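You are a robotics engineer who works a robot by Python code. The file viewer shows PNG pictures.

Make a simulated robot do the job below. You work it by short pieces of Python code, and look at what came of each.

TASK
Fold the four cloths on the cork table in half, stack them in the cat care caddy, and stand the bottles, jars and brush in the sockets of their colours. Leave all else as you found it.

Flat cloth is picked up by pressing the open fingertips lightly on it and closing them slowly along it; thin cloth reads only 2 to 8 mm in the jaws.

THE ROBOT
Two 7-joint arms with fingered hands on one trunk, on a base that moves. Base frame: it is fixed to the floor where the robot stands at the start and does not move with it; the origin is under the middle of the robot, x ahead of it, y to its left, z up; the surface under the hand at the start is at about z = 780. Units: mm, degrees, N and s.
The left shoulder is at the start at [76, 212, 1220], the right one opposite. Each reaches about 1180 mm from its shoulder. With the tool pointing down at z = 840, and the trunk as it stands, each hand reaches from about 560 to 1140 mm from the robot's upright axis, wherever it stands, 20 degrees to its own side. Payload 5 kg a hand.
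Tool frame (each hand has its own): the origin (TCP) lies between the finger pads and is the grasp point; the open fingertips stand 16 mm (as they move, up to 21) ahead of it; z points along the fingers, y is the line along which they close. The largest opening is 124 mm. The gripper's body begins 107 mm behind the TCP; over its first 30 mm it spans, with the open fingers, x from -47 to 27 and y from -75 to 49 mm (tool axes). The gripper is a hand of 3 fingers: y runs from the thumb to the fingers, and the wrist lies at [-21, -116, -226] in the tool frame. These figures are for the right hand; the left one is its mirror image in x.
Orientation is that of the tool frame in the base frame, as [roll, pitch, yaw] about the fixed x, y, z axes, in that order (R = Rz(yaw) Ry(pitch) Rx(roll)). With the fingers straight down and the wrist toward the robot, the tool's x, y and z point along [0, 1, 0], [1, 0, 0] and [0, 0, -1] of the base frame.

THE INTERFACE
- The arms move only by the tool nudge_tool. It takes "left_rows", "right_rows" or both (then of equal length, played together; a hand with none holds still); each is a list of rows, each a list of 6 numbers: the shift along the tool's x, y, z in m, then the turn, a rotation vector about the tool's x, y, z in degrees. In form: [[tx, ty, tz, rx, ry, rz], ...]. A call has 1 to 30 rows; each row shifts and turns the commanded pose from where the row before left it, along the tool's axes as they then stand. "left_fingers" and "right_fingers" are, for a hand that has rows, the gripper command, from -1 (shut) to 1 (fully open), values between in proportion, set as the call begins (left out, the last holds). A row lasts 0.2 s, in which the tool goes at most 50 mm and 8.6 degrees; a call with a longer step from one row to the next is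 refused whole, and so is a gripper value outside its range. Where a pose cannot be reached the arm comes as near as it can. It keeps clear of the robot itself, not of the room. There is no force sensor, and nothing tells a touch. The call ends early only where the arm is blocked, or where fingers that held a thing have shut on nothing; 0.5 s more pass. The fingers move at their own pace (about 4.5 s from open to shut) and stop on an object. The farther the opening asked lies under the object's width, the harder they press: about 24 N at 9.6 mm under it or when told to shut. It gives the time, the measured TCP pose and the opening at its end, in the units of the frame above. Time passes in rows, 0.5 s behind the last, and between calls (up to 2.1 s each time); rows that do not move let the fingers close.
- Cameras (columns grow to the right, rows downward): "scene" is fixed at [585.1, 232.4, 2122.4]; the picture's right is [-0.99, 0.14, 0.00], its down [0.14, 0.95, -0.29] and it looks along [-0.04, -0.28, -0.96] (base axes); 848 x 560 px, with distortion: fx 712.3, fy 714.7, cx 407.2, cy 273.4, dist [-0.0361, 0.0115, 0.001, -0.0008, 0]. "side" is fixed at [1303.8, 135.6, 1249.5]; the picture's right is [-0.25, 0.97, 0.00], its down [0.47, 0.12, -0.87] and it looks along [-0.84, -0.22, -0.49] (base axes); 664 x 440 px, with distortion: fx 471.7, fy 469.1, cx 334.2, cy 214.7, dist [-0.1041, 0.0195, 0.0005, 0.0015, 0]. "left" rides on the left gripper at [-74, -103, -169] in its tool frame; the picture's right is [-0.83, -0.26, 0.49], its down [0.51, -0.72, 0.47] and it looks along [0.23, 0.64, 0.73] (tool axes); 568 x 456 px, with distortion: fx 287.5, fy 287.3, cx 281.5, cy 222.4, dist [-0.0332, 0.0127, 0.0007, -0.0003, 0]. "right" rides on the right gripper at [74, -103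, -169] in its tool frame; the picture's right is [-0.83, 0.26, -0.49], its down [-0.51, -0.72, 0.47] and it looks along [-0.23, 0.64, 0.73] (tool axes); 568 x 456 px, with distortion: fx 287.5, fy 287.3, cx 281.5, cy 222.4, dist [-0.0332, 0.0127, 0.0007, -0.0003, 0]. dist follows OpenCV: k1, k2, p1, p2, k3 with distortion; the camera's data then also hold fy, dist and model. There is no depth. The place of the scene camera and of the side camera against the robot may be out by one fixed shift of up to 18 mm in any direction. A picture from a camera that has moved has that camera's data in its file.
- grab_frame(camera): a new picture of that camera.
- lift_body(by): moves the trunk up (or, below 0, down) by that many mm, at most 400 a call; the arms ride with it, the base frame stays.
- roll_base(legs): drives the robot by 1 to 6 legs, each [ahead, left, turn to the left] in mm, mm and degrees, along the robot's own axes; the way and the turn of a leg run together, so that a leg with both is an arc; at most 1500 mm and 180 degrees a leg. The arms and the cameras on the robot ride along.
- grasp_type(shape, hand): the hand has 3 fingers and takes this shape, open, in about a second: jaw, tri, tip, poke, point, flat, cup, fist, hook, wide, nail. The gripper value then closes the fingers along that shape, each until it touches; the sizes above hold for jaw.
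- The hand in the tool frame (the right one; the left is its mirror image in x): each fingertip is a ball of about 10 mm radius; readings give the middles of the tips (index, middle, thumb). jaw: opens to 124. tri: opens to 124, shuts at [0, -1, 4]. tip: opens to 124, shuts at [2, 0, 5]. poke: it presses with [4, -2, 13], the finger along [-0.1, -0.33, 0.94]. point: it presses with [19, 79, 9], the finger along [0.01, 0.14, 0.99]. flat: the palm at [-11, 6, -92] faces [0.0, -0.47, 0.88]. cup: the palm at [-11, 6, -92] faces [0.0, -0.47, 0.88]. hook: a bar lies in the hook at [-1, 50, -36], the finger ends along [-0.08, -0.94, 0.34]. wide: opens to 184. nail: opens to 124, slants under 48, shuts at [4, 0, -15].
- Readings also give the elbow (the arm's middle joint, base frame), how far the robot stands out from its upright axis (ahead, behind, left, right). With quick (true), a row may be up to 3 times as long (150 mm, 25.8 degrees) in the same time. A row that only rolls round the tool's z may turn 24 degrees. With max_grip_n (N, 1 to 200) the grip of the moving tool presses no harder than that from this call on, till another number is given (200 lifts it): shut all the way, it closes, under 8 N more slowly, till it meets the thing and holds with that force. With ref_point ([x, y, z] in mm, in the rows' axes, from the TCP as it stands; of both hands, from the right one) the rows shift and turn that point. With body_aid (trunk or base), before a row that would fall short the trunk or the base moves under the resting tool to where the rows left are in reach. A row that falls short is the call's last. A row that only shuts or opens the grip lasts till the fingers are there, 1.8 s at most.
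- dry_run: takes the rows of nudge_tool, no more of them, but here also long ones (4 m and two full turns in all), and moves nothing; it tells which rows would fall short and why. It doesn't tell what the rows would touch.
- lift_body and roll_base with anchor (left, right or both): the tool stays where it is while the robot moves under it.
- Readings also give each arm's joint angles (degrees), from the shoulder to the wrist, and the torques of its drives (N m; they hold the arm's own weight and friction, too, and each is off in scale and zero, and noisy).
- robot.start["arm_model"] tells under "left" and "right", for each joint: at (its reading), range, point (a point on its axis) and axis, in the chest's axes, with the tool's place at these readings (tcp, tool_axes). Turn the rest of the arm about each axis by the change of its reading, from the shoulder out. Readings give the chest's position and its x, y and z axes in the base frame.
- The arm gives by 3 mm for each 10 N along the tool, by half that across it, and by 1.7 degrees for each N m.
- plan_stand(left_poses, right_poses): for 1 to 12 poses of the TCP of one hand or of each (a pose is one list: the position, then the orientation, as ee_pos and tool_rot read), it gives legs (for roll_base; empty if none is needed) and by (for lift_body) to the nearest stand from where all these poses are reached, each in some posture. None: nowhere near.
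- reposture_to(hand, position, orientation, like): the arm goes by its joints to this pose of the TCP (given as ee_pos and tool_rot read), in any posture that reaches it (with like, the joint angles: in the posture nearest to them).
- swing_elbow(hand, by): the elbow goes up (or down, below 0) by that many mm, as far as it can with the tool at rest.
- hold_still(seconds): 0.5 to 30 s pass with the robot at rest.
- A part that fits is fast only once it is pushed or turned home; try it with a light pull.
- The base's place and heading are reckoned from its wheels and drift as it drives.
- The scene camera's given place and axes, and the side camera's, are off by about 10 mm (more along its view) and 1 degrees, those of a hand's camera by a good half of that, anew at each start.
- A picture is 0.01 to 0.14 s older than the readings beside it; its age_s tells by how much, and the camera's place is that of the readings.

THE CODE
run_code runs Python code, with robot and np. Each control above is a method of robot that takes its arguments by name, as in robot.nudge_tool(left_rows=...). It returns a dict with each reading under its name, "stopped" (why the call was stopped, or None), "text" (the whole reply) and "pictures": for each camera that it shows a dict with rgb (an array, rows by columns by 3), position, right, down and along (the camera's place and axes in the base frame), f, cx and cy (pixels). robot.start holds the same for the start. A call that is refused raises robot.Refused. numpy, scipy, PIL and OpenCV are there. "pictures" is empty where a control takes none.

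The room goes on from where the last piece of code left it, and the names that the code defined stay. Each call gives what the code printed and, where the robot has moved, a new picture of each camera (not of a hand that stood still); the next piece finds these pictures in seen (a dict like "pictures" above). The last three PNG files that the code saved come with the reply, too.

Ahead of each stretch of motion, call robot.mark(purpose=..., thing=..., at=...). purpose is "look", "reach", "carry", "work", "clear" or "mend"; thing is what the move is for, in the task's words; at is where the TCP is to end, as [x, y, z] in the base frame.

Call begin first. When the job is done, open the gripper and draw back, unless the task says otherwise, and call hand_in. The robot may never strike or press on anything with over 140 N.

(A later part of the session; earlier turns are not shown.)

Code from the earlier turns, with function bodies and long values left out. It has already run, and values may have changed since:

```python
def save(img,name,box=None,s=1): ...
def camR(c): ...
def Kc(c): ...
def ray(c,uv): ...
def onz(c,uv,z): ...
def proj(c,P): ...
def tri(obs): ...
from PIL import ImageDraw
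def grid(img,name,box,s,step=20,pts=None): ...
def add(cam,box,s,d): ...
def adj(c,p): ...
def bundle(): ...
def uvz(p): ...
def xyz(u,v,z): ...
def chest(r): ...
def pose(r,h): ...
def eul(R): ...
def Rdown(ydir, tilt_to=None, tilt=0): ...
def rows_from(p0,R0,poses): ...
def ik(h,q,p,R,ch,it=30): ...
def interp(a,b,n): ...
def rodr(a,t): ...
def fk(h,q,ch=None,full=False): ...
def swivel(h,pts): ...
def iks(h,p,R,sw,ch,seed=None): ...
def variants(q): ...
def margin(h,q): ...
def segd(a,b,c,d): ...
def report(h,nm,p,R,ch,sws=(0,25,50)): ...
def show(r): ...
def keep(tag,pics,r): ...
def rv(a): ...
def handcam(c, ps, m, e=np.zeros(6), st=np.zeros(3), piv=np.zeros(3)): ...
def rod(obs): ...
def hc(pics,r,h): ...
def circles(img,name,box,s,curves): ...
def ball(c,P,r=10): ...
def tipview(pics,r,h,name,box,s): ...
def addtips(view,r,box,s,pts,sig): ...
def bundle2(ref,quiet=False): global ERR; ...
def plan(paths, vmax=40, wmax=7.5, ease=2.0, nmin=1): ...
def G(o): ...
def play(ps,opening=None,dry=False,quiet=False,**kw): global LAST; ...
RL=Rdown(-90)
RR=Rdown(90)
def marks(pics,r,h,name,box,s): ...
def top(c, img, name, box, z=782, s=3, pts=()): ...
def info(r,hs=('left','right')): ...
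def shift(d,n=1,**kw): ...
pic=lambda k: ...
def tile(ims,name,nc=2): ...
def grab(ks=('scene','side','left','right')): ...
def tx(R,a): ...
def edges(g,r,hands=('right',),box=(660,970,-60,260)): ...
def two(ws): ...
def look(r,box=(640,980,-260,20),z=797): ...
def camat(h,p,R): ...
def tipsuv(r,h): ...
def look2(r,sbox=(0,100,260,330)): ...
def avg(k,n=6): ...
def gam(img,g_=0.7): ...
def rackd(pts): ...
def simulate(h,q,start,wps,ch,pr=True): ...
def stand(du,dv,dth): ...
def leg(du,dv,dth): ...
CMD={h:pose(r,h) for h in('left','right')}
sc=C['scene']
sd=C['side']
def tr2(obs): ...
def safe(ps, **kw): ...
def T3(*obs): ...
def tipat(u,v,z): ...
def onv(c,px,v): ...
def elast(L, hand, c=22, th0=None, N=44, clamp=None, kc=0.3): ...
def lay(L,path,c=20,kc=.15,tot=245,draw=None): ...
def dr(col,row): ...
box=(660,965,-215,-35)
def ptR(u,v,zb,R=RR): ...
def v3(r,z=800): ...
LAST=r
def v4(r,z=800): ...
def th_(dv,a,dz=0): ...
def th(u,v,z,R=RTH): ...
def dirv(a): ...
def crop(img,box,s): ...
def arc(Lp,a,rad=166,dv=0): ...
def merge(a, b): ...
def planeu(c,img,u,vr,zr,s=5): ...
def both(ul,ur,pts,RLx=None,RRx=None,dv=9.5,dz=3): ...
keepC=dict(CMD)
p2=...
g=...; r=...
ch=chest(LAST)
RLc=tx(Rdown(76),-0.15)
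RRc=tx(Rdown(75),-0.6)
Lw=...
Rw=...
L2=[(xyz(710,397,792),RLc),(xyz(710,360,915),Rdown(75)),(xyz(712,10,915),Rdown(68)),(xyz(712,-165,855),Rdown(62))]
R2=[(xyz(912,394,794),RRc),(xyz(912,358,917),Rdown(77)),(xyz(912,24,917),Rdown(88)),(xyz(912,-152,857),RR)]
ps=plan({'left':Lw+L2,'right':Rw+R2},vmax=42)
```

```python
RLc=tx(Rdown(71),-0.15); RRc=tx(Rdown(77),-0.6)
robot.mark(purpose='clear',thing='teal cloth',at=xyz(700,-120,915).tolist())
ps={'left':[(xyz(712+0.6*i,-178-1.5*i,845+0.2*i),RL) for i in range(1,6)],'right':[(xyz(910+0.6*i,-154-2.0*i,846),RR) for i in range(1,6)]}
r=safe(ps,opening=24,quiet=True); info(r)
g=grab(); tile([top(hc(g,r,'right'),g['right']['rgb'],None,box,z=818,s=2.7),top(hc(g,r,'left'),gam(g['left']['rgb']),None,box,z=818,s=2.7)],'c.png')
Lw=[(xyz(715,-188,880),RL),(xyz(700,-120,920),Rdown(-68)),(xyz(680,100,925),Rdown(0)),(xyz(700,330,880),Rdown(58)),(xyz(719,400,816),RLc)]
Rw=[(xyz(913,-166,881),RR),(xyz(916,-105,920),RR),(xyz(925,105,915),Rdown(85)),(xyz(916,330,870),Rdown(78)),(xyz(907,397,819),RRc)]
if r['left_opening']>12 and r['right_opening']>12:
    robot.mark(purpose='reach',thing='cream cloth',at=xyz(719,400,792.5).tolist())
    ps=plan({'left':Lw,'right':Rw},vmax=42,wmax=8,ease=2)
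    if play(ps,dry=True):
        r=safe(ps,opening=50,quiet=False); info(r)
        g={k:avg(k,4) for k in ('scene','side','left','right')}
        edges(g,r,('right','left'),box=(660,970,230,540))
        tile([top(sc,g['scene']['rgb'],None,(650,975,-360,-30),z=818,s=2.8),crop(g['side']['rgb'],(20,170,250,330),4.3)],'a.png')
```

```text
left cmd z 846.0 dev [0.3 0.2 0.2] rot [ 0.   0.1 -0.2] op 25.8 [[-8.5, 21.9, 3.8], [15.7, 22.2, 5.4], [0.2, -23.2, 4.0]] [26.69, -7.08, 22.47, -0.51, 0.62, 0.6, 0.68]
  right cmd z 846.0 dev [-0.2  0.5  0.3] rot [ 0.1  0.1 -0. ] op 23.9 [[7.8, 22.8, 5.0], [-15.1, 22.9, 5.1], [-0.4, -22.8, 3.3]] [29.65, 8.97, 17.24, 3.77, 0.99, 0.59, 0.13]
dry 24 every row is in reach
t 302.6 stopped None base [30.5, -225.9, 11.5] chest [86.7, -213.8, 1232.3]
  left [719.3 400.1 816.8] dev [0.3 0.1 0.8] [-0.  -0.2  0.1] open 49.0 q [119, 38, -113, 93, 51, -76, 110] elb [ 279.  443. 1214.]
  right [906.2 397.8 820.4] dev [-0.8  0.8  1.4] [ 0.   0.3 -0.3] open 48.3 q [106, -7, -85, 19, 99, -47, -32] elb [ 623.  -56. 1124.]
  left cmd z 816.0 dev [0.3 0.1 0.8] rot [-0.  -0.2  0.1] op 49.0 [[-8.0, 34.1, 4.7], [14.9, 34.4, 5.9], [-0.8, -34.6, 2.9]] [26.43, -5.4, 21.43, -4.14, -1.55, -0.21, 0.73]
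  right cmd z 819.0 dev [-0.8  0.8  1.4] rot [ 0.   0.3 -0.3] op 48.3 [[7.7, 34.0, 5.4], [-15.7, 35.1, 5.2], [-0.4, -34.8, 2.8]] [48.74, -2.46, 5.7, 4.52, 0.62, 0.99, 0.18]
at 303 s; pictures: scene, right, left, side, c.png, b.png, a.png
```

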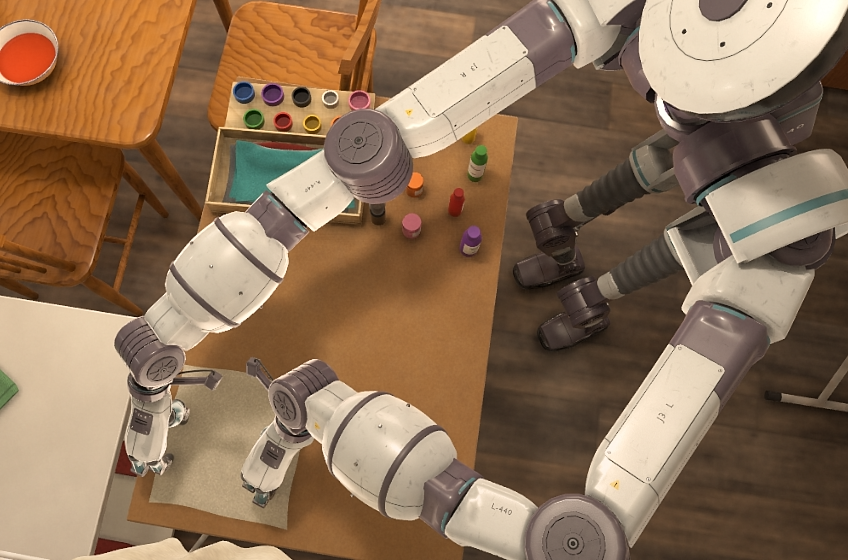

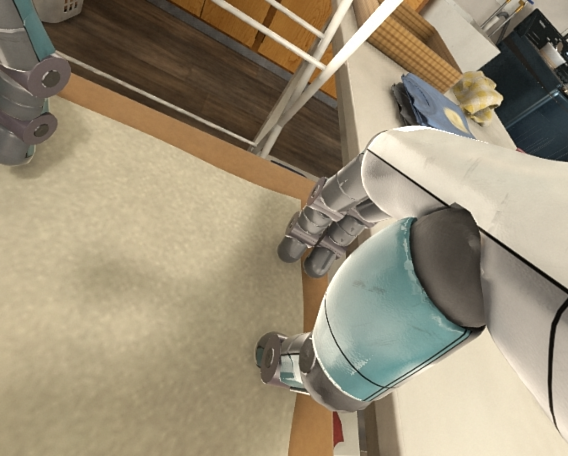

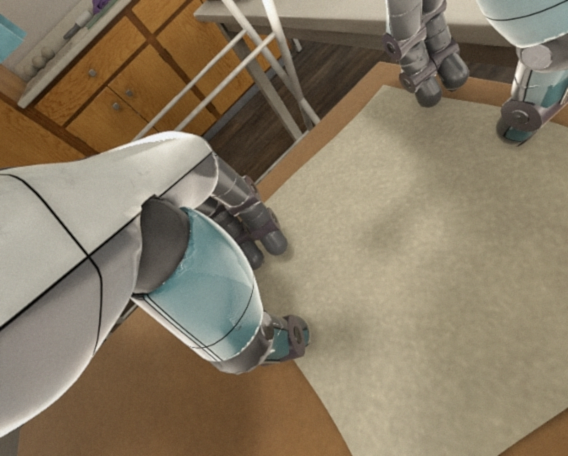

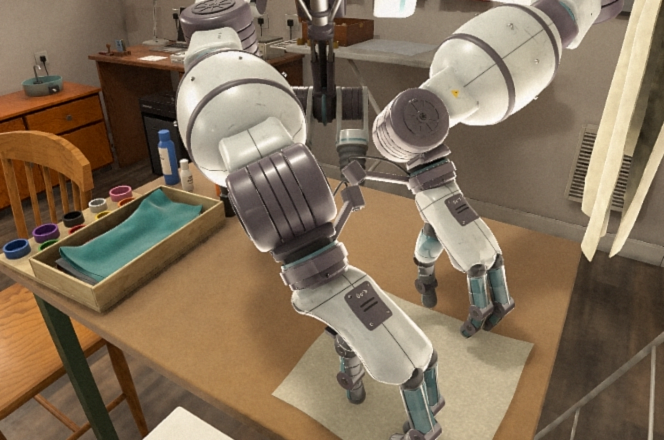

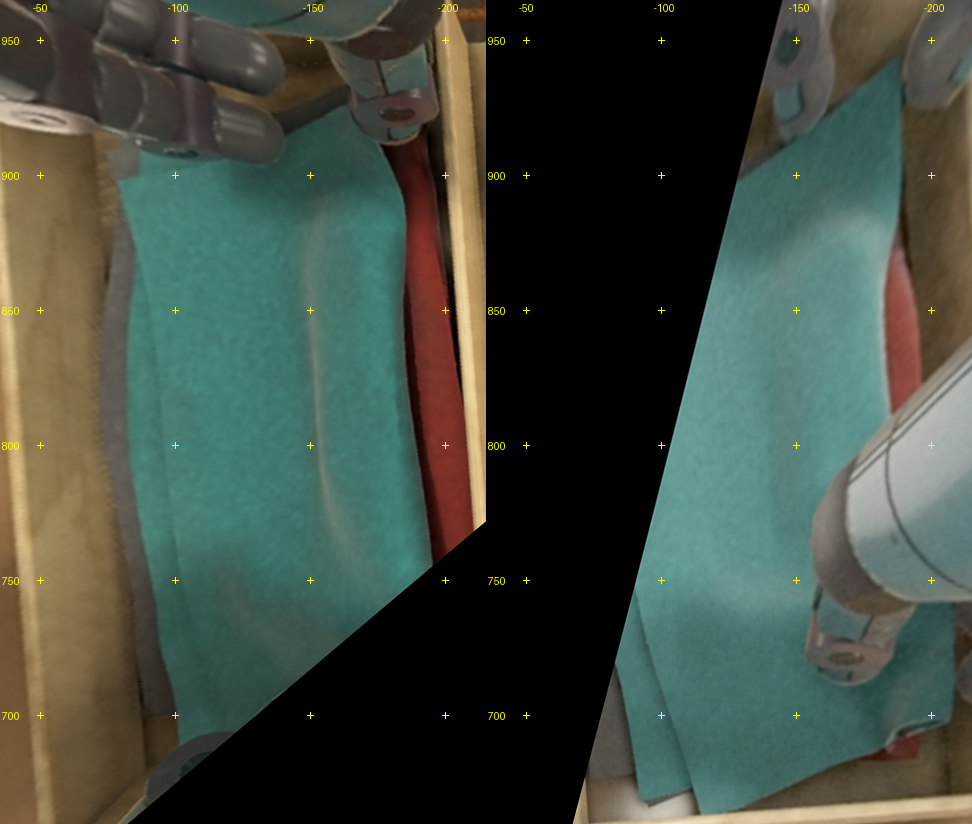

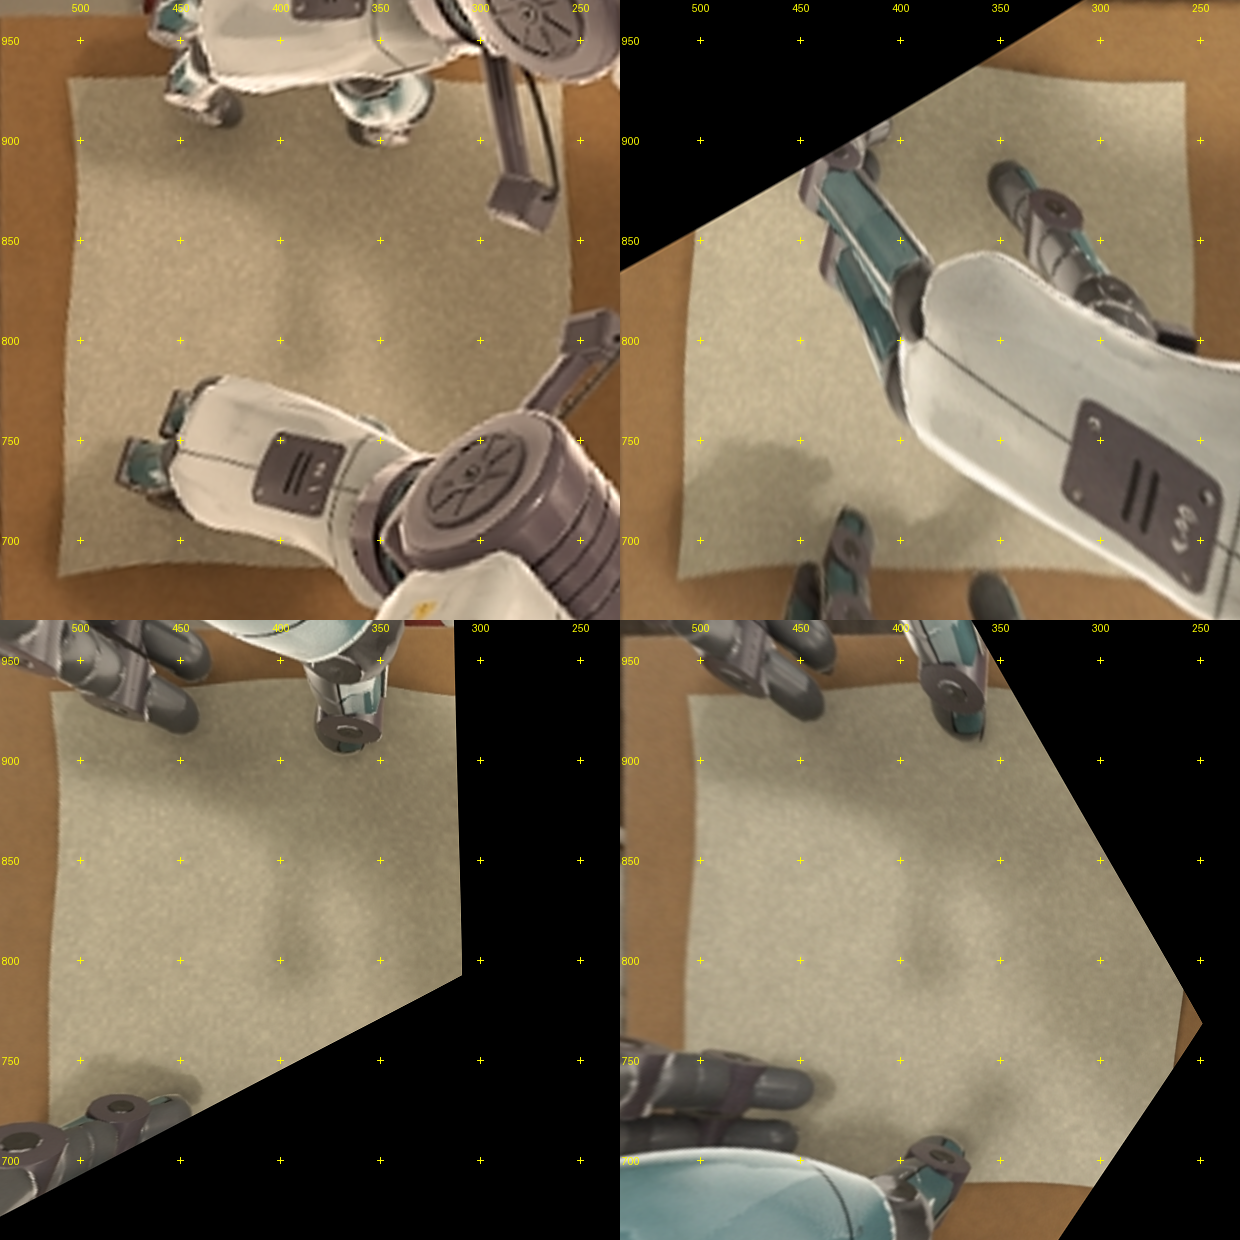

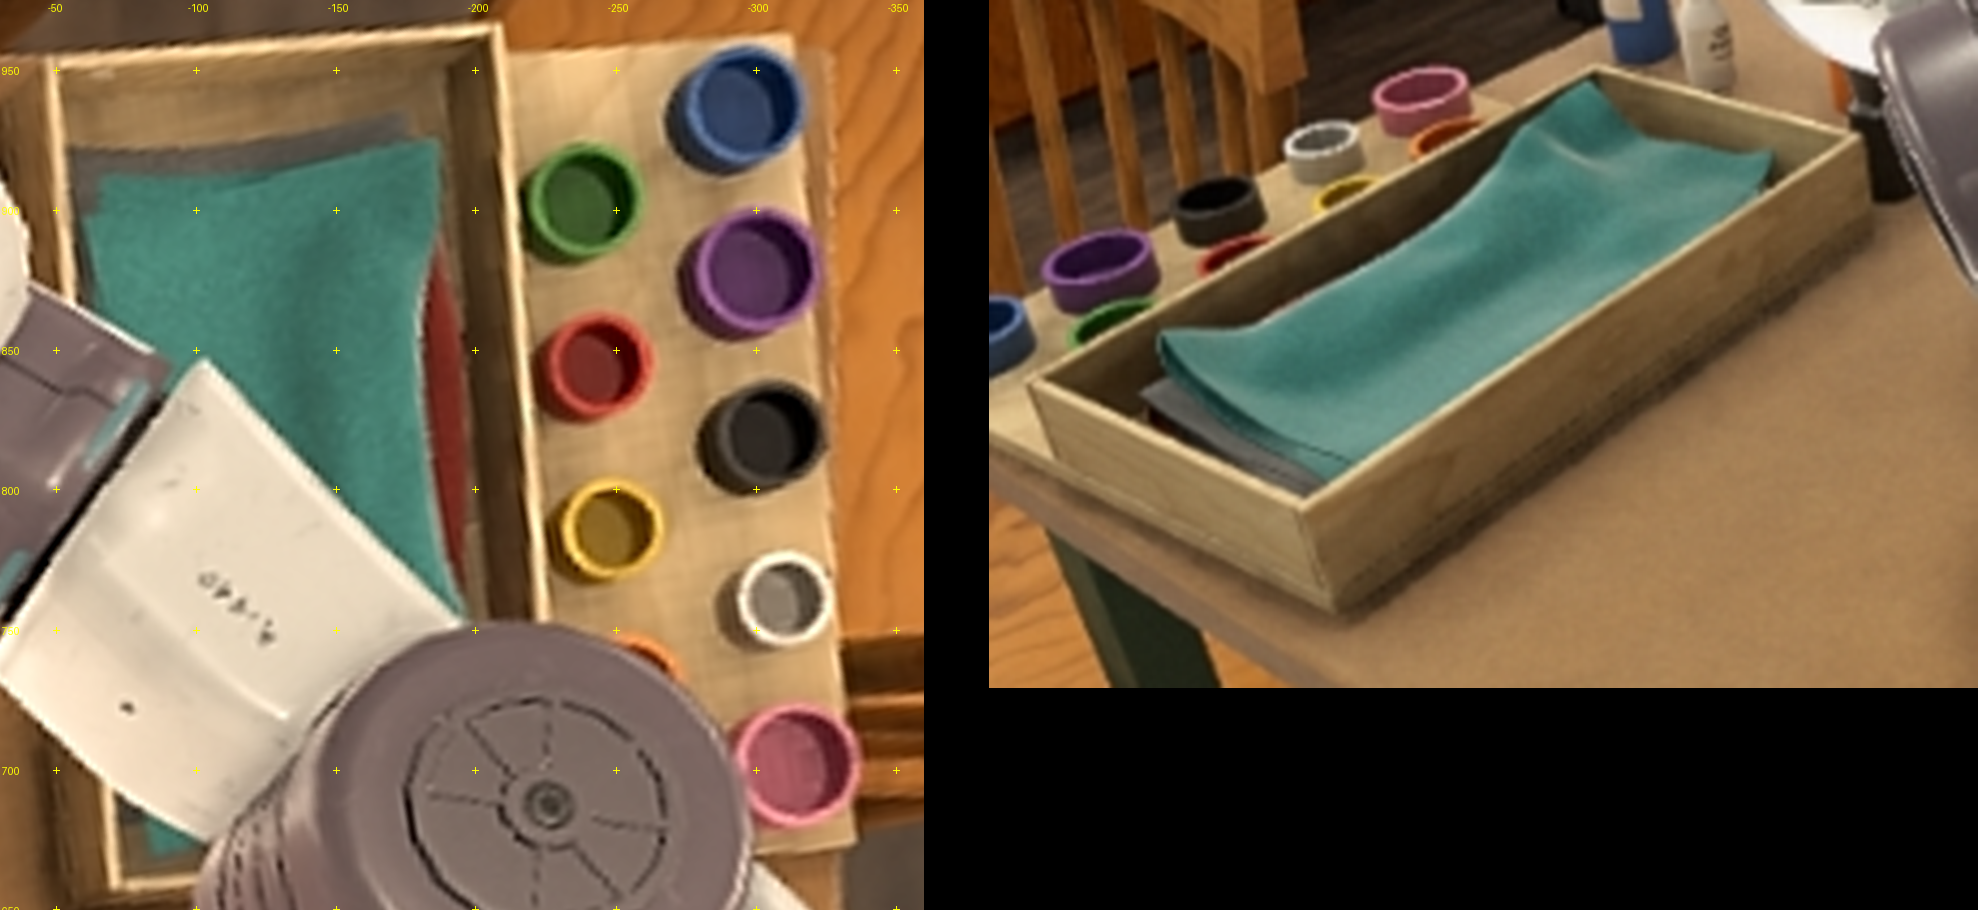

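```python
ps=plan({'left':[(xyz(719,397.5,803),RLc),(xyz(719,397.5,793),RLc)],'right':[(xyz(908,399.5,806),RRc),(xyz(908,399.5,795),RRc)]},vmax=8,ease=1.5)
r=safe(ps,quiet=True); info(r)
```

```text
left cmd z 793.0 dev [0.  0.2 2.9] rot [ 0.1 -0.2  0.1] op 49.4 [[-8.0, 34.1, 4.7], [14.9, 34.4, 5.9], [-0.8, -34.6, 2.9]] [26.98, -4.46, 20.02, -3.55, -1.3, -0.35, 0.77]
  right cmd z 795.0 dev [-2.  -0.5  8.3] rot [-0.1  0.3 -0.3] op 48.3 [[7.7, 34.0, 5.4], [-15.7, 35.1, 5.2], [-0.4, -34.8, 2.8]] [48.69, -4.51, 2.89, 5.03, 0.73, 0.76, 0.24]
at 304 s; pictures: scene, right, left, side
```

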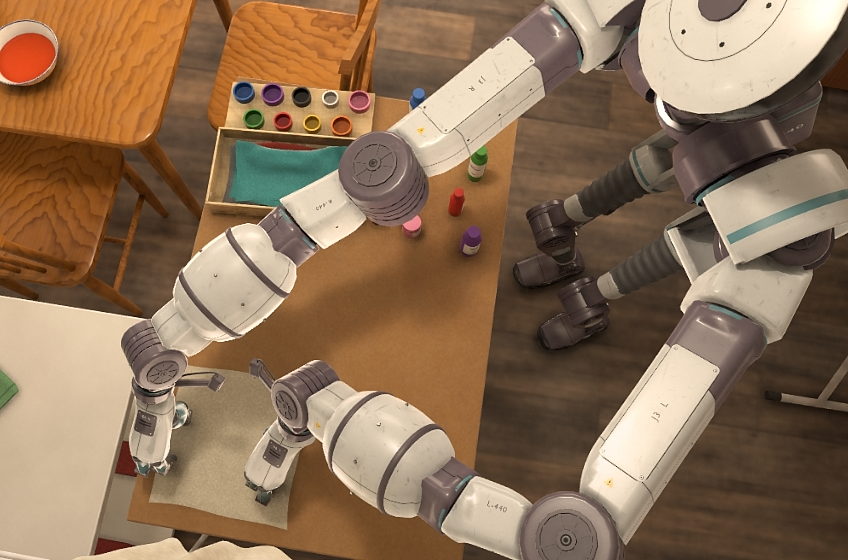

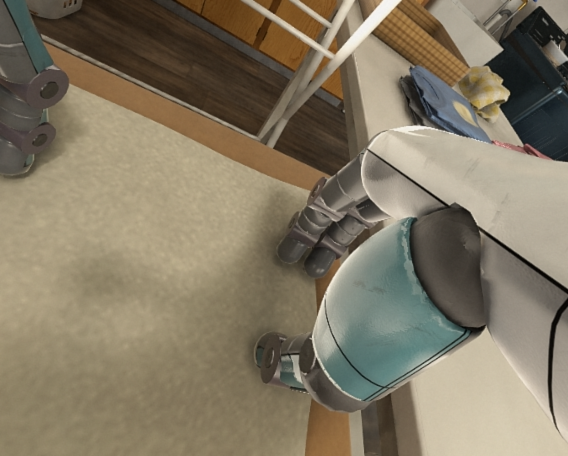

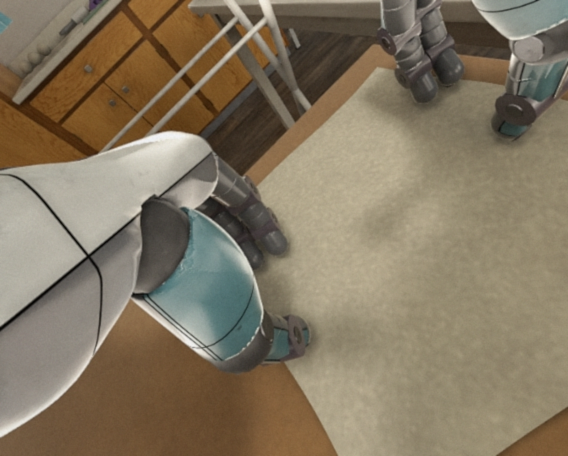

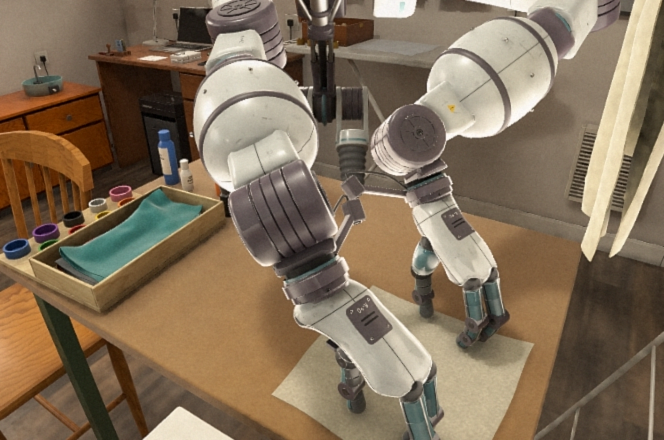

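```python
print(r['text'][:1500])
ch=chest(LAST); q=np.array(LAST['right_joint angles'])
for yaw,u in ((77,908),(77,900),(72,904),(68,902)):
    print(yaw,u,end=' '); simulate('right',q,pose(r,'right'),[('',(xyz(u,399.5,795),tx(Rdown(yaw),-0.6)))],ch)
print(uvz(proj(sc,pose(r,'right')[0][None])[0].tolist()+[0]) if False else '')
```

```text
t: 303.9
left_ee_pos: [803.9, 170.1, 795.9]
left_tool_rot: [179.9, 0.2, 143.9]
left_opening: 49.4
left_shape: jaw
left_fingertips: [[-8.0, 34.1, 4.7], [14.9, 34.4, 5.9], [-0.8, -34.6, 2.9]]
left_joint angles: [117.6, 37.9, -113.5, 92.0, 50.0, -75.0, 110.4]
left_joint torques: [26.98, -4.46, 20.02, -3.55, -1.3, -0.35, 0.77]
left_elbow: [399.0, 339.1, 1202.0]
right_ee_pos: [983.1, 116.7, 803.3]
right_tool_rot: [179.3, -0.3, 150.3]
right_opening: 48.3
right_shape: jaw
right_fingertips: [[7.7, 34.0, 5.4], [-15.7, 35.1, 5.2], [-0.4, -34.8, 2.8]]
right_joint angles: [105.2, -12.0, -82.8, 8.5, 101.6, -47.0, -39.2]
right_joint torques: [48.69, -4.51, 2.89, 5.03, 0.73, 0.76, 0.24]
right_elbow: [560.0, -198.1, 1120.9]
right hand out of reach, approached as far as the arm can: row 4 (row 4: the arm is stretched; short by 6.0 mm and 0.0 degrees)
left joints allow a turn about the tool's z of: [70.0, -50.0]
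right joints allow a turn about the tool's z of: [0.0, 0.0]
trunk travel left (down, up): [-417.0, 146.0]
robot x, y, heading: [30.6, -225.9, 11.5]
stands out: [1080.0, 260.0, 570.0, 290.0]
chest position: [86.9, -213.5, 1231.8]
chest axes: [[0.8618, 0.1731, -0.4769], [-0.197, 0.9804, 0.0], [0.4675, 0.0939, 0.879]]
77 908 right  [105. -15. -82.   3. 103. -47. -43.] err 6.1 elbow [ 577.  -10. 1120.] rack 238
77 900 right  [105. -16. -81.   2. 103. -47. -44.] err 14.7 elbow [ 569.   -1. 1124.] rack 226
72 904 right  [106. -23. -82.   2. 111. -49. -51.] err 165.4 elbow [ 525.   35. 1138.] rack 148
68 902 right  [105. -23. -89.   2. 117. -50. -50.] err 166.9 elbow [ 523.   34. 1126.] rack 147
at 304 s; pictures: none, as the robot has not moved
```

```python
RRc=tx(Rdown(71),-0.6)
p0=uvz(pose(r,'right')[0])
ps={'right':[(xyz(905,399,804),tx(Rdown(74),-0.6)),(xyz(904,399.5,802),RRc),(xyz(904,399.5,797.5),RRc),(xyz(904,399.5,795),RRc)],
    'left':[(xyz(719,397.5,792.5),RLc)]*4}
if play(ps,dry=True):
    r=safe(ps,quiet=False); info(r); print([l for l in r['text'].split('\n') if 'reach' in l])
```

```text
dry 4 every row is in reach
t 305.2 stopped None base [30.6, -225.9, 11.5] chest [87.0, -213.8, 1231.5]
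  left [719.3 397.6 796. ] dev [0.3 0.1 3.5] [ 0.2 -0.2  0.1] open 49.0 q [118, 38, -113, 92, 50, -75, 110] elb [ 282.  441. 1201.]
  right [902.2 399.3 803.1] dev [-1.8 -0.2  8.1] [-0.2  0.3  0. ] open 48.3 q [106, -4, -90, 27, 94, -42, -17] elb [ 636.  -75. 1116.]
  left cmd z 792.5 dev [0.3 0.1 3.5] rot [ 0.2 -0.2  0.1] op 49.0 [[-8.0, 34.1, 4.7], [14.6, 35.9, 5.0], [0.5, -36.2, 4.5]] [25.8, -5.17, 19.33, -4.03, -0.93, -0.43, 0.7]
  right cmd z 795.0 dev [-1.8 -0.2  8.1] rot [-0.2  0.3  0. ] op 48.3 [[7.7, 34.0, 5.4], [-15.7, 35.1, 5.2], [-0.4, -34.8, 2.8]] [49.22, -3.57, 7.89, 3.83, 0.5, 1.17, 0.2]
[]
at 305 s; pictures: scene, right, side
```

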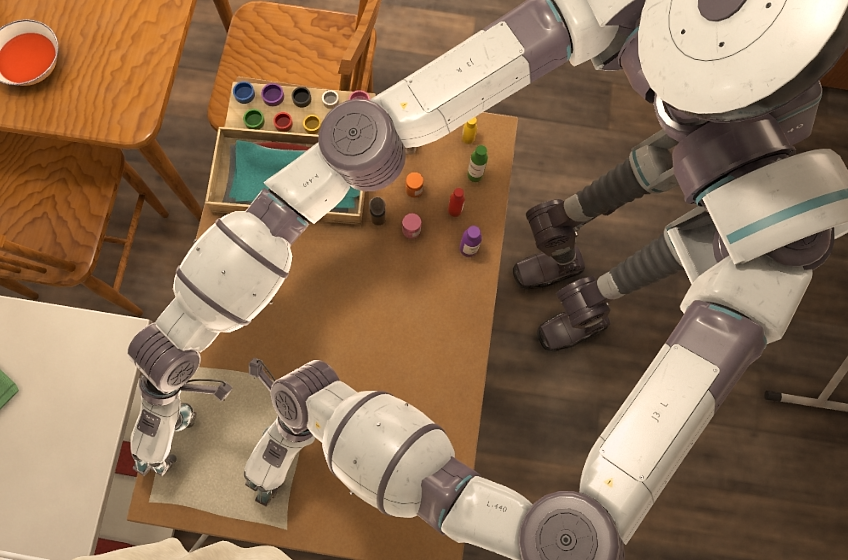

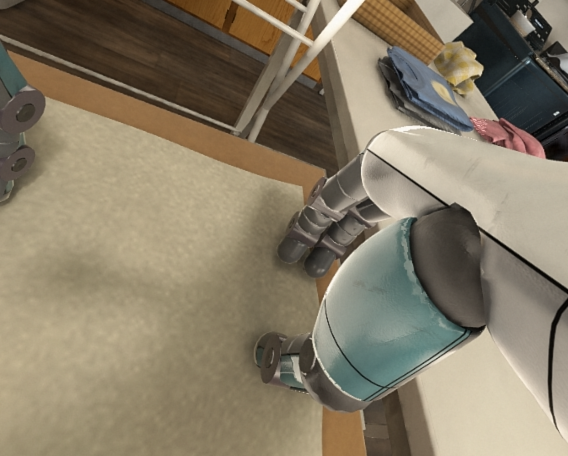

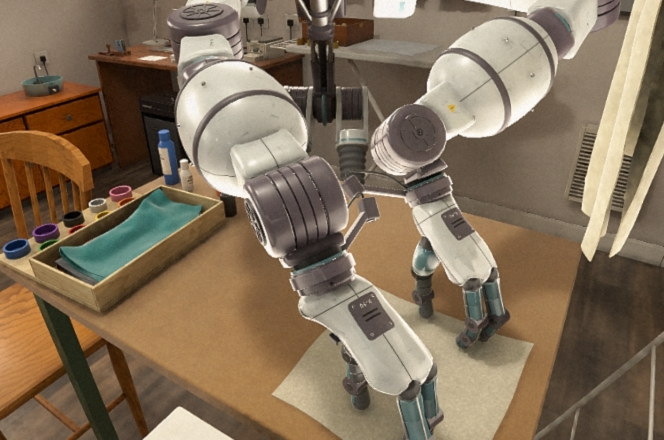

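```python
print(r['text'])
g={k:avg(k,5) for k in ('scene','side','left','right')}
cr=hc(g,r,'right'); cl=hc(g,r,'left')
pR,RRm=pose(r,'right'); tips=np.array([pR+RRm@np.array(t) for t in r['right_fingertips']])
def mk(c,img,P,box,s):
    im=crop(img,box,s); d=ImageDraw.Draw(im)
    for p in P:
        x,y=(proj(c,p[None])[0]+.5-box[:2])*s; rad=c['f']*10/((p-c['position'])@c['along'])*s if 'f' in c else 10
        d.ellipse([x-rad,y-rad,x+rad,y+rad],outline=(255,0,0))
    return im
print(cl.keys())
tile([mk(cl,g['left']['rgb'],tips,np.array((380,30,568,170)),5),mk(sd,g['side']['rgb'],tips,np.array((320,350,470,440)),6)],'a.png') if False else None
b1=(380,30,568,170); b2=(320,350,470,440)
ims=[]
for c,img,b,s in ((cl,g['left']['rgb'],b1,5),(sd,g['side']['rgb'],b2,6)):
    im=crop(img,b,s); d=ImageDraw.Draw(im)
    for p in tips:
        x,y=(proj(c,p[None])[0]+.5-np.array(b[:2]))*s; rad=np.linalg.norm(proj(c,(p+10*c['right'])[None])[0]-proj(c,p[None])[0])*s
        d.ellipse([x-rad,y-rad,x+rad,y+rad],outline=(255,0,0))
    ims.append(im)
tile(ims,'a.png'); print([uvz(t).round(1) for t in tips])
```

```text
t: 305.2
left_ee_pos: [804.1, 169.9, 796.0]
left_tool_rot: [180.0, 0.2, 143.9]
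left_opening: 49.0
left_shape: jaw
left_fingertips: [[-8.0, 34.1, 4.7], [14.6, 35.9, 5.0], [0.5, -36.2, 4.5]]
left_joint angles: [117.6, 38.0, -113.4, 91.9, 50.2, -75.0, 110.3]
left_joint torques: [25.8, -5.17, 19.33, -4.03, -0.93, -0.43, 0.7]
left_elbow: [399.0, 338.9, 1201.0]
right_ee_pos: [979.5, 118.1, 803.1]
right_tool_rot: [179.2, -0.3, 144.0]
right_opening: 48.3
right_shape: jaw
right_fingertips: [[7.7, 34.0, 5.4], [-15.7, 35.1, 5.2], [-0.4, -34.8, 2.8]]
right_joint angles: [105.6, -4.0, -90.1, 26.7, 94.0, -42.2, -16.8]
right_joint torques: [49.22, -3.57, 7.89, 3.83, 0.5, 1.17, 0.2]
right_elbow: [585.9, -258.0, 1116.1]
left joints allow a turn about the tool's z of: [70.0, -40.0]
right joints allow a turn about the tool's z of: [60.0, 0.0]
trunk travel left (down, up): [-417.0, 146.0]
robot x, y, heading: [30.6, -225.9, 11.5]
stands out: [1080.0, 260.0, 570.0, 280.0]
chest position: [87.0, -213.8, 1231.5]
chest axes: [[0.8616, 0.1732, -0.4772], [-0.197, 0.9804, 0.0002], [0.4679, 0.0938, 0.8788]]
dict_keys(['position', 'right', 'down', 'along', 'f', 'cx', 'cy', 'fy', 'dist', 'model', 'age_s', 'rgb'])
[array([906. , 434. , 798.2]), array([928.4, 427.5, 798.3]), array([891.2, 366.3, 799.8])]
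at 305 s; pictures: a.png
```

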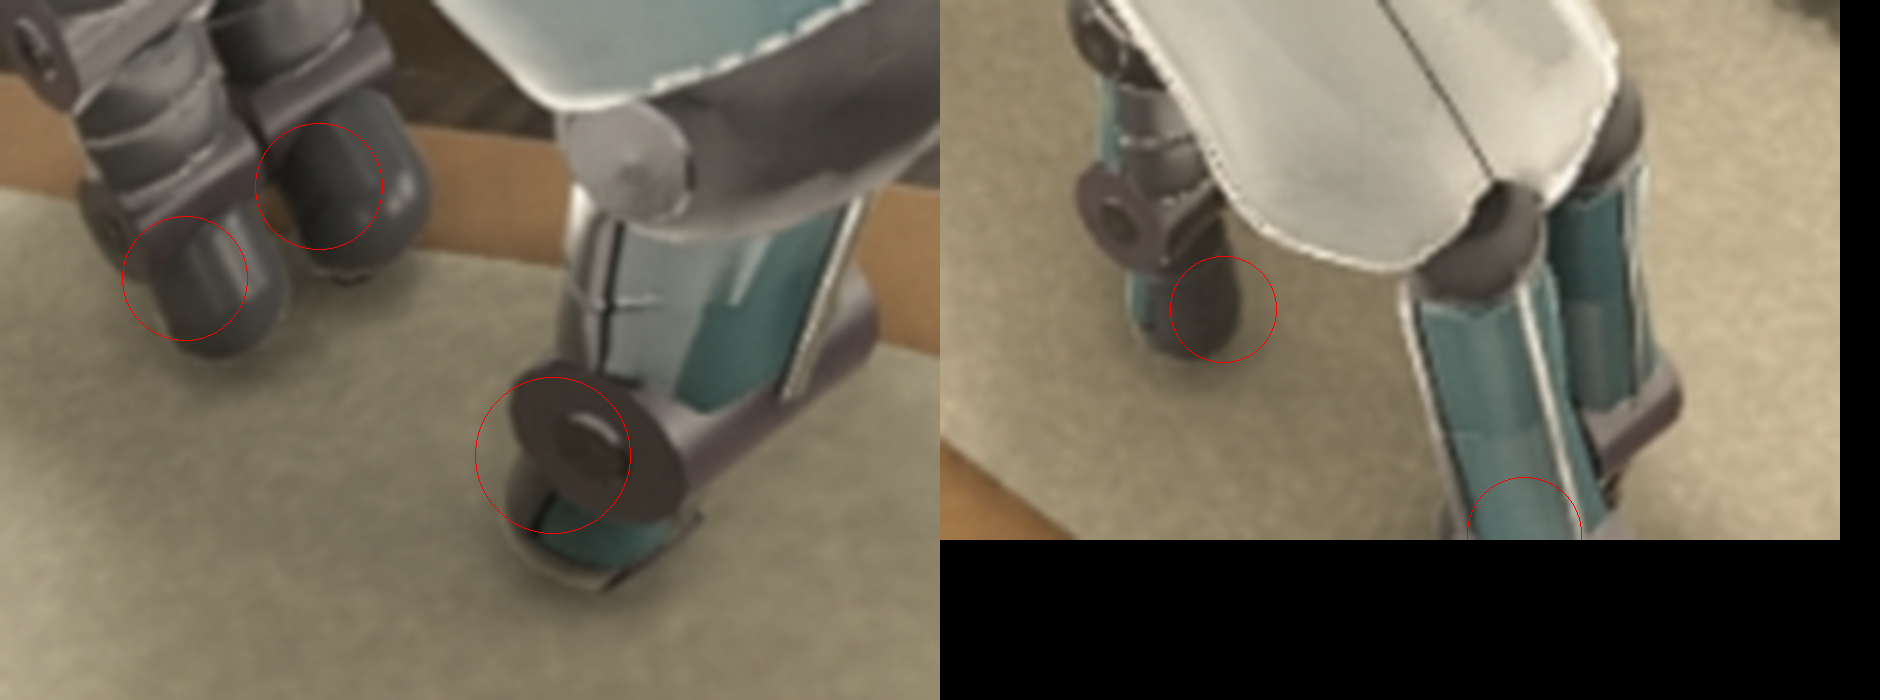

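```python
pm=pose(r,'right')[0]; CMD['right']=(pm-xyz(-0.5,0,1.2),RRc)
u0,v0,z0=uvz(CMD['right'][0])
r=safe({'right':[(xyz(u0,v0,z),RRc) for z in (799,796.5,795.5)]},quiet=True); info(r)
```

```text
left cmd z 792.5 dev [-0.2 -0.1  3. ] rot [ 0.1 -0.1  0.1] op 51.7 [[-8.0, 34.1, 4.7], [14.6, 35.9, 5.0], [0.3, -36.1, 2.9]] [26.48, -5.47, 19.08, -2.6, -0.97, -0.39, 0.68]
  right cmd z 795.5 dev [-0.7  0.1  4.5] rot [-0.1  0.3  0. ] op 48.6 [[7.7, 34.0, 5.4], [-15.7, 35.1, 5.2], [-0.4, -34.8, 2.8]] [44.94, -3.97, 5.96, 3.51, 0.32, 0.5, 0.1]
at 306 s; pictures: scene, right, side
```

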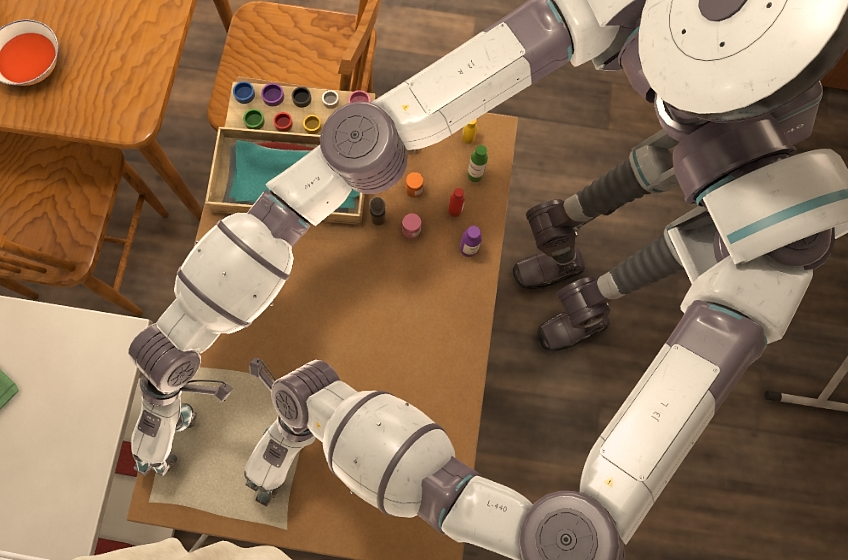

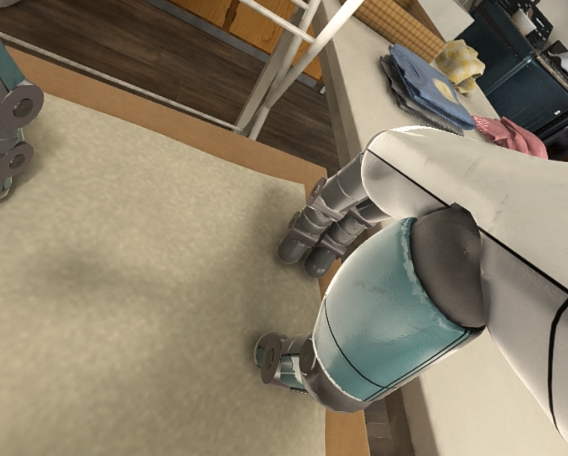

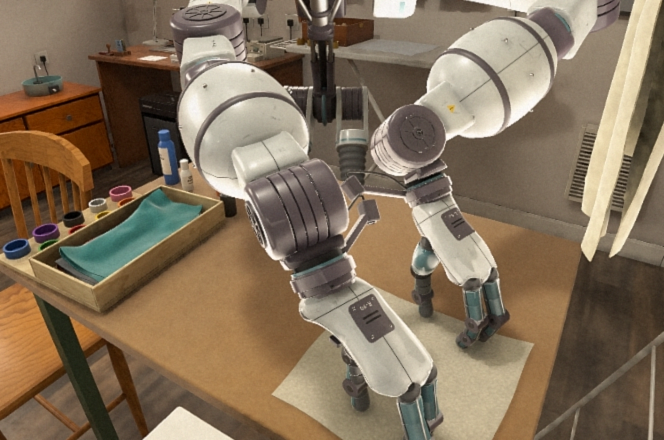

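```python
robot.mark(purpose='work',thing='cream cloth',at=xyz(719,360,915).tolist())
r=safe({'left':[(xyz(719,397.5,792.2),RLc)]*11,'right':[CMD['right']]*11},opening=0,quiet=True); info(r)
g=grab(); edges(g,r,('right','left'),box=(660,970,230,540))
tile([crop(g['right']['rgb'],(0,60,400,456),2.2),crop(gam(g['left']['rgb']),(168,30,568,456),2.1)],'a.png')
```

```text
left cmd z 792.2 dev [-0.4 -0.   4.9] rot [ 0.1 -0.1  0.1] op 0.0 [[-7.0, 5.5, 6.9], [14.8, 1.8, 5.1], [0.5, -11.3, 5.4]] [25.35, -5.11, 18.72, -3.71, -1.02, -0.18, 0.77]
  right cmd z 795.5 dev [-0.4 -0.5  2.8] rot [-0.1  0.2  0. ] op 0.0 [[9.5, 2.8, 3.1], [-14.2, -1.5, 3.3], [1.1, -9.1, 1.3]] [46.2, -3.06, 6.53, 3.91, 0.44, 0.74, 0.18]
at 312 s; pictures: scene, right, left, side, b.png, a.png
```

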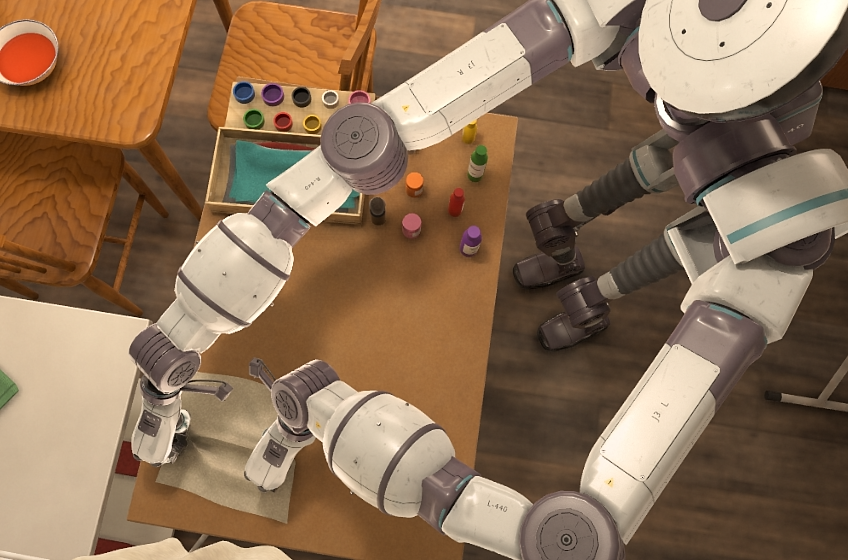

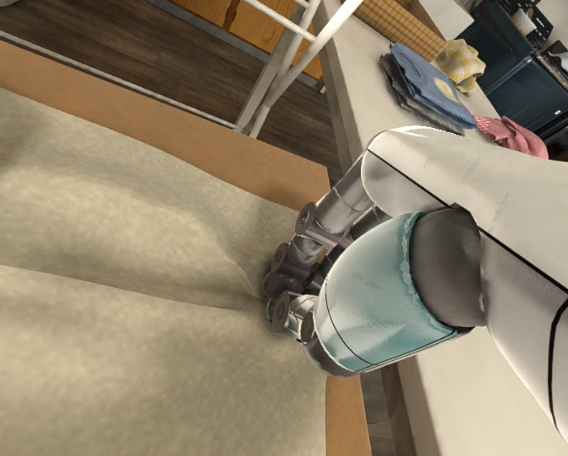

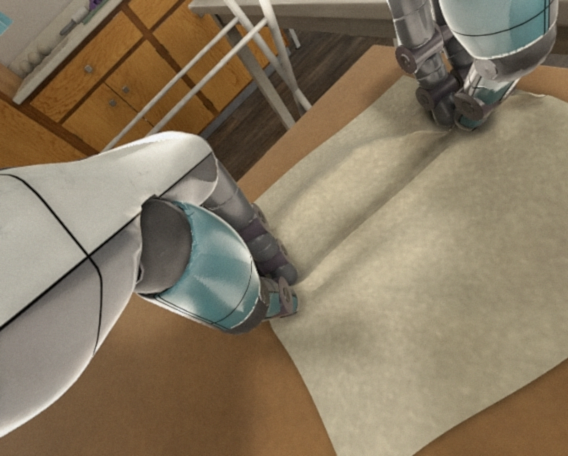

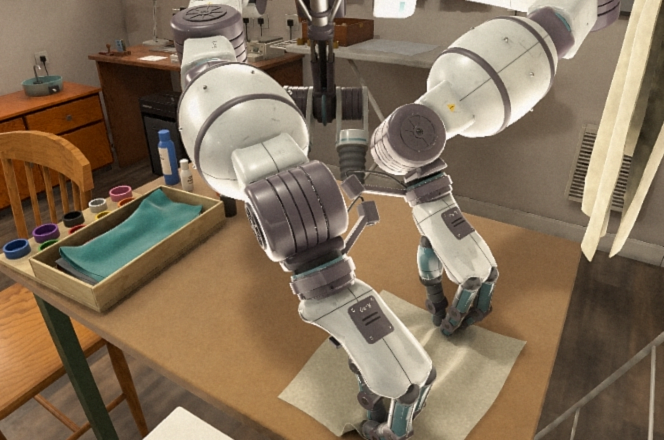

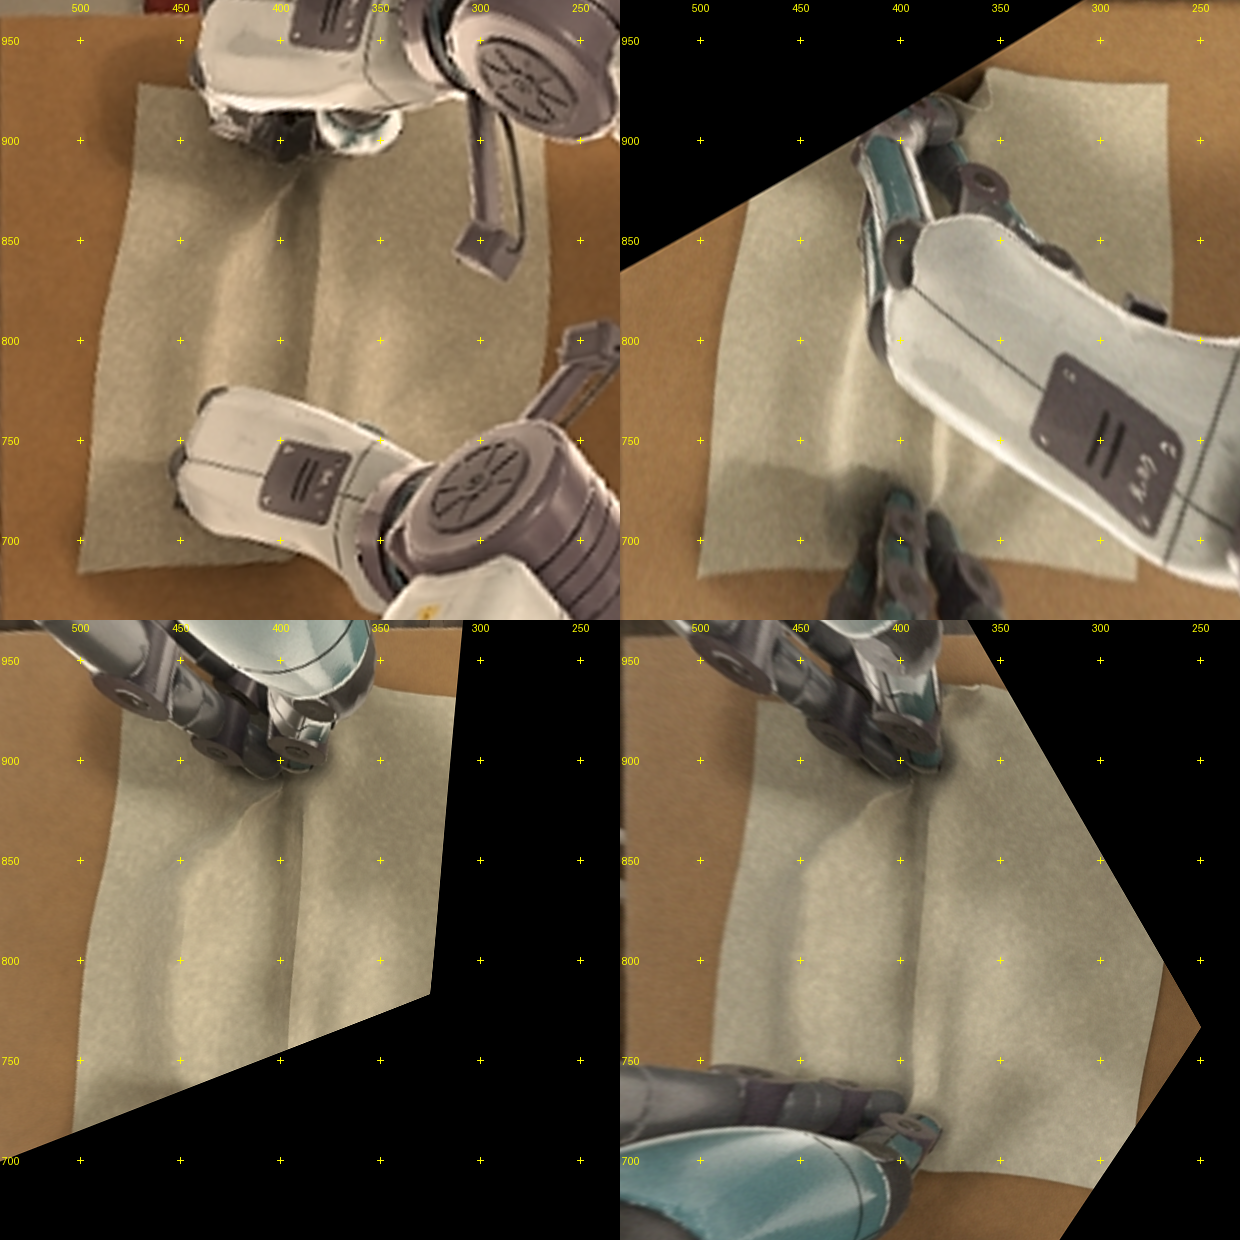

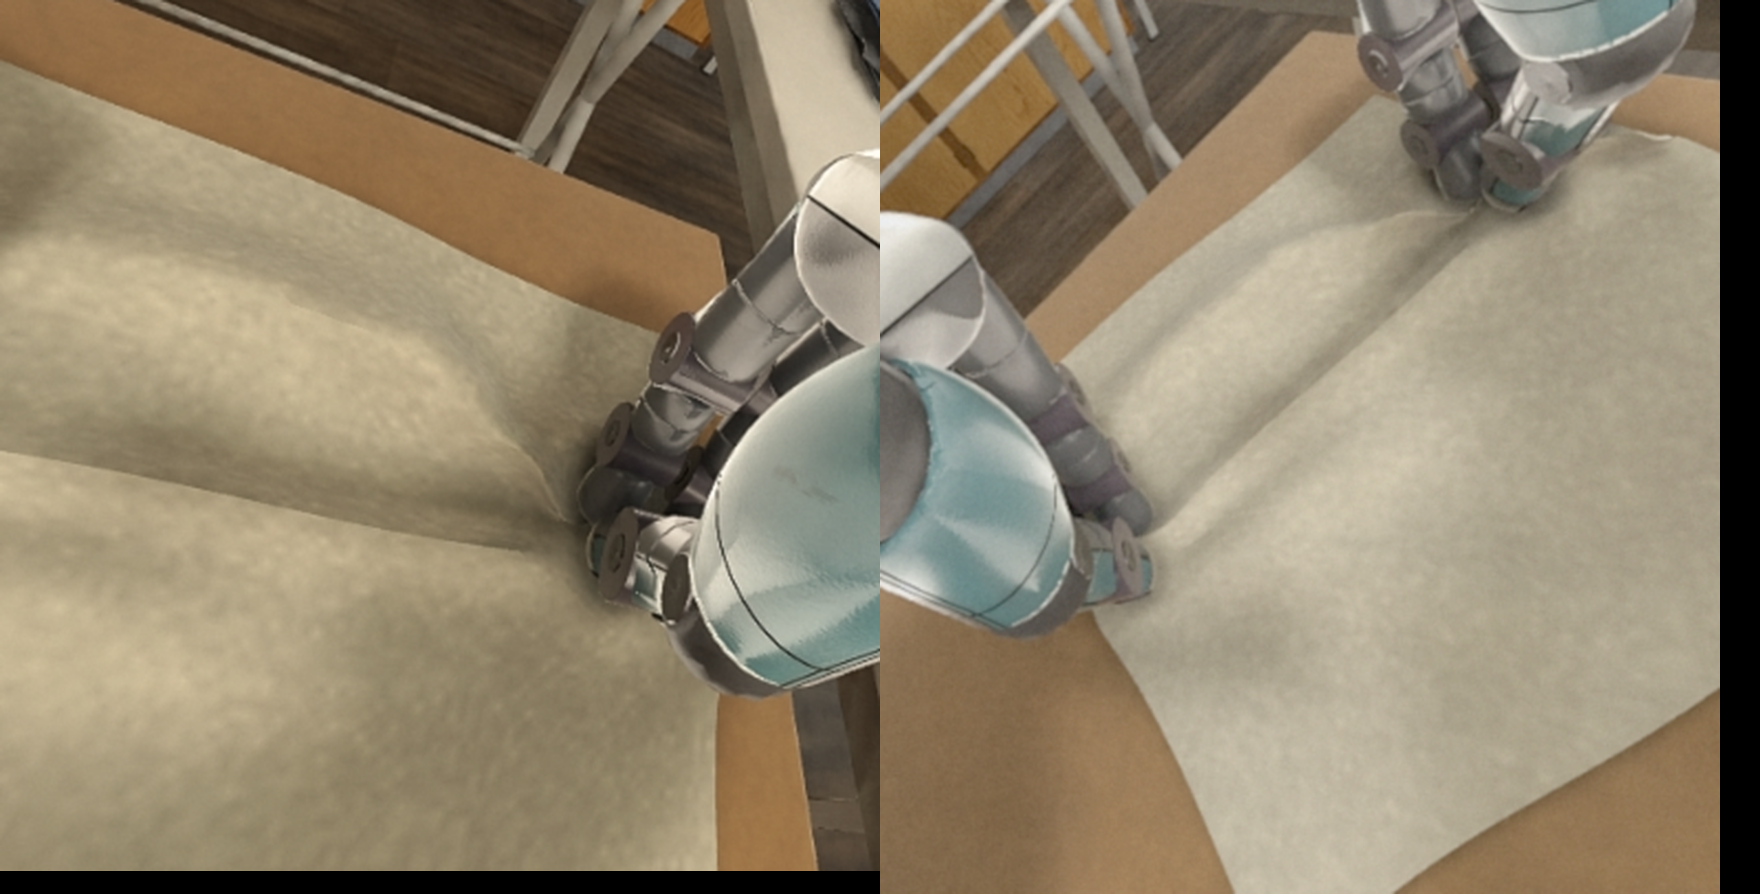

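```python
robot.mark(purpose='mend',thing='cream cloth',at=xyz(902,382,795.5).tolist())
RRd=tx(Rdown(72),-1.0)
pr=plan({'right':[(xyz(902.5,398,808),RRc),(xyz(902,389,816),RRd),(xyz(902,382,810),RRd),(xyz(902,382,795.3),RRd)]},vmax=6,ease=1)['right']
pr=[CMD['right']]*2+pr
pl=plan({'left':[(xyz(719,397.5,808),RLc)]},vmax=3,ease=1)
ps=merge(pl,{'right':pr})
r=safe(ps,opening={'right':32},quiet=True); info(r)
g=grab(); edges(g,r,('right','left'),box=(660,970,230,540))
tile([crop(g['right']['rgb'],(0,60,400,456),2.2),crop(gam(g['left']['rgb']),(168,30,568,456),2.1)],'a.png')
```

```text
left cmd z 808.0 dev [-0.2  0.   2.7] rot [-0.  -0.2  0.1] op 0.0 [[-7.6, 6.4, 5.9], [15.0, -2.0, 2.9], [1.2, -8.5, 3.9]] [27.78, -6.67, 21.5, -3.18, -1.34, -0.22, 0.84]
  right cmd z 795.3 dev [0.1 0.1 4.9] rot [-0.1  0.4 -0.2] op 31.9 [[8.1, 24.9, 6.1], [-15.2, 24.7, 4.5], [-0.2, -26.4, 2.5]] [43.71, -2.29, 6.74, 3.1, 0.07, 0.5, 0.11]
at 315 s; pictures: scene, right, left, side, b.png, a.png
```

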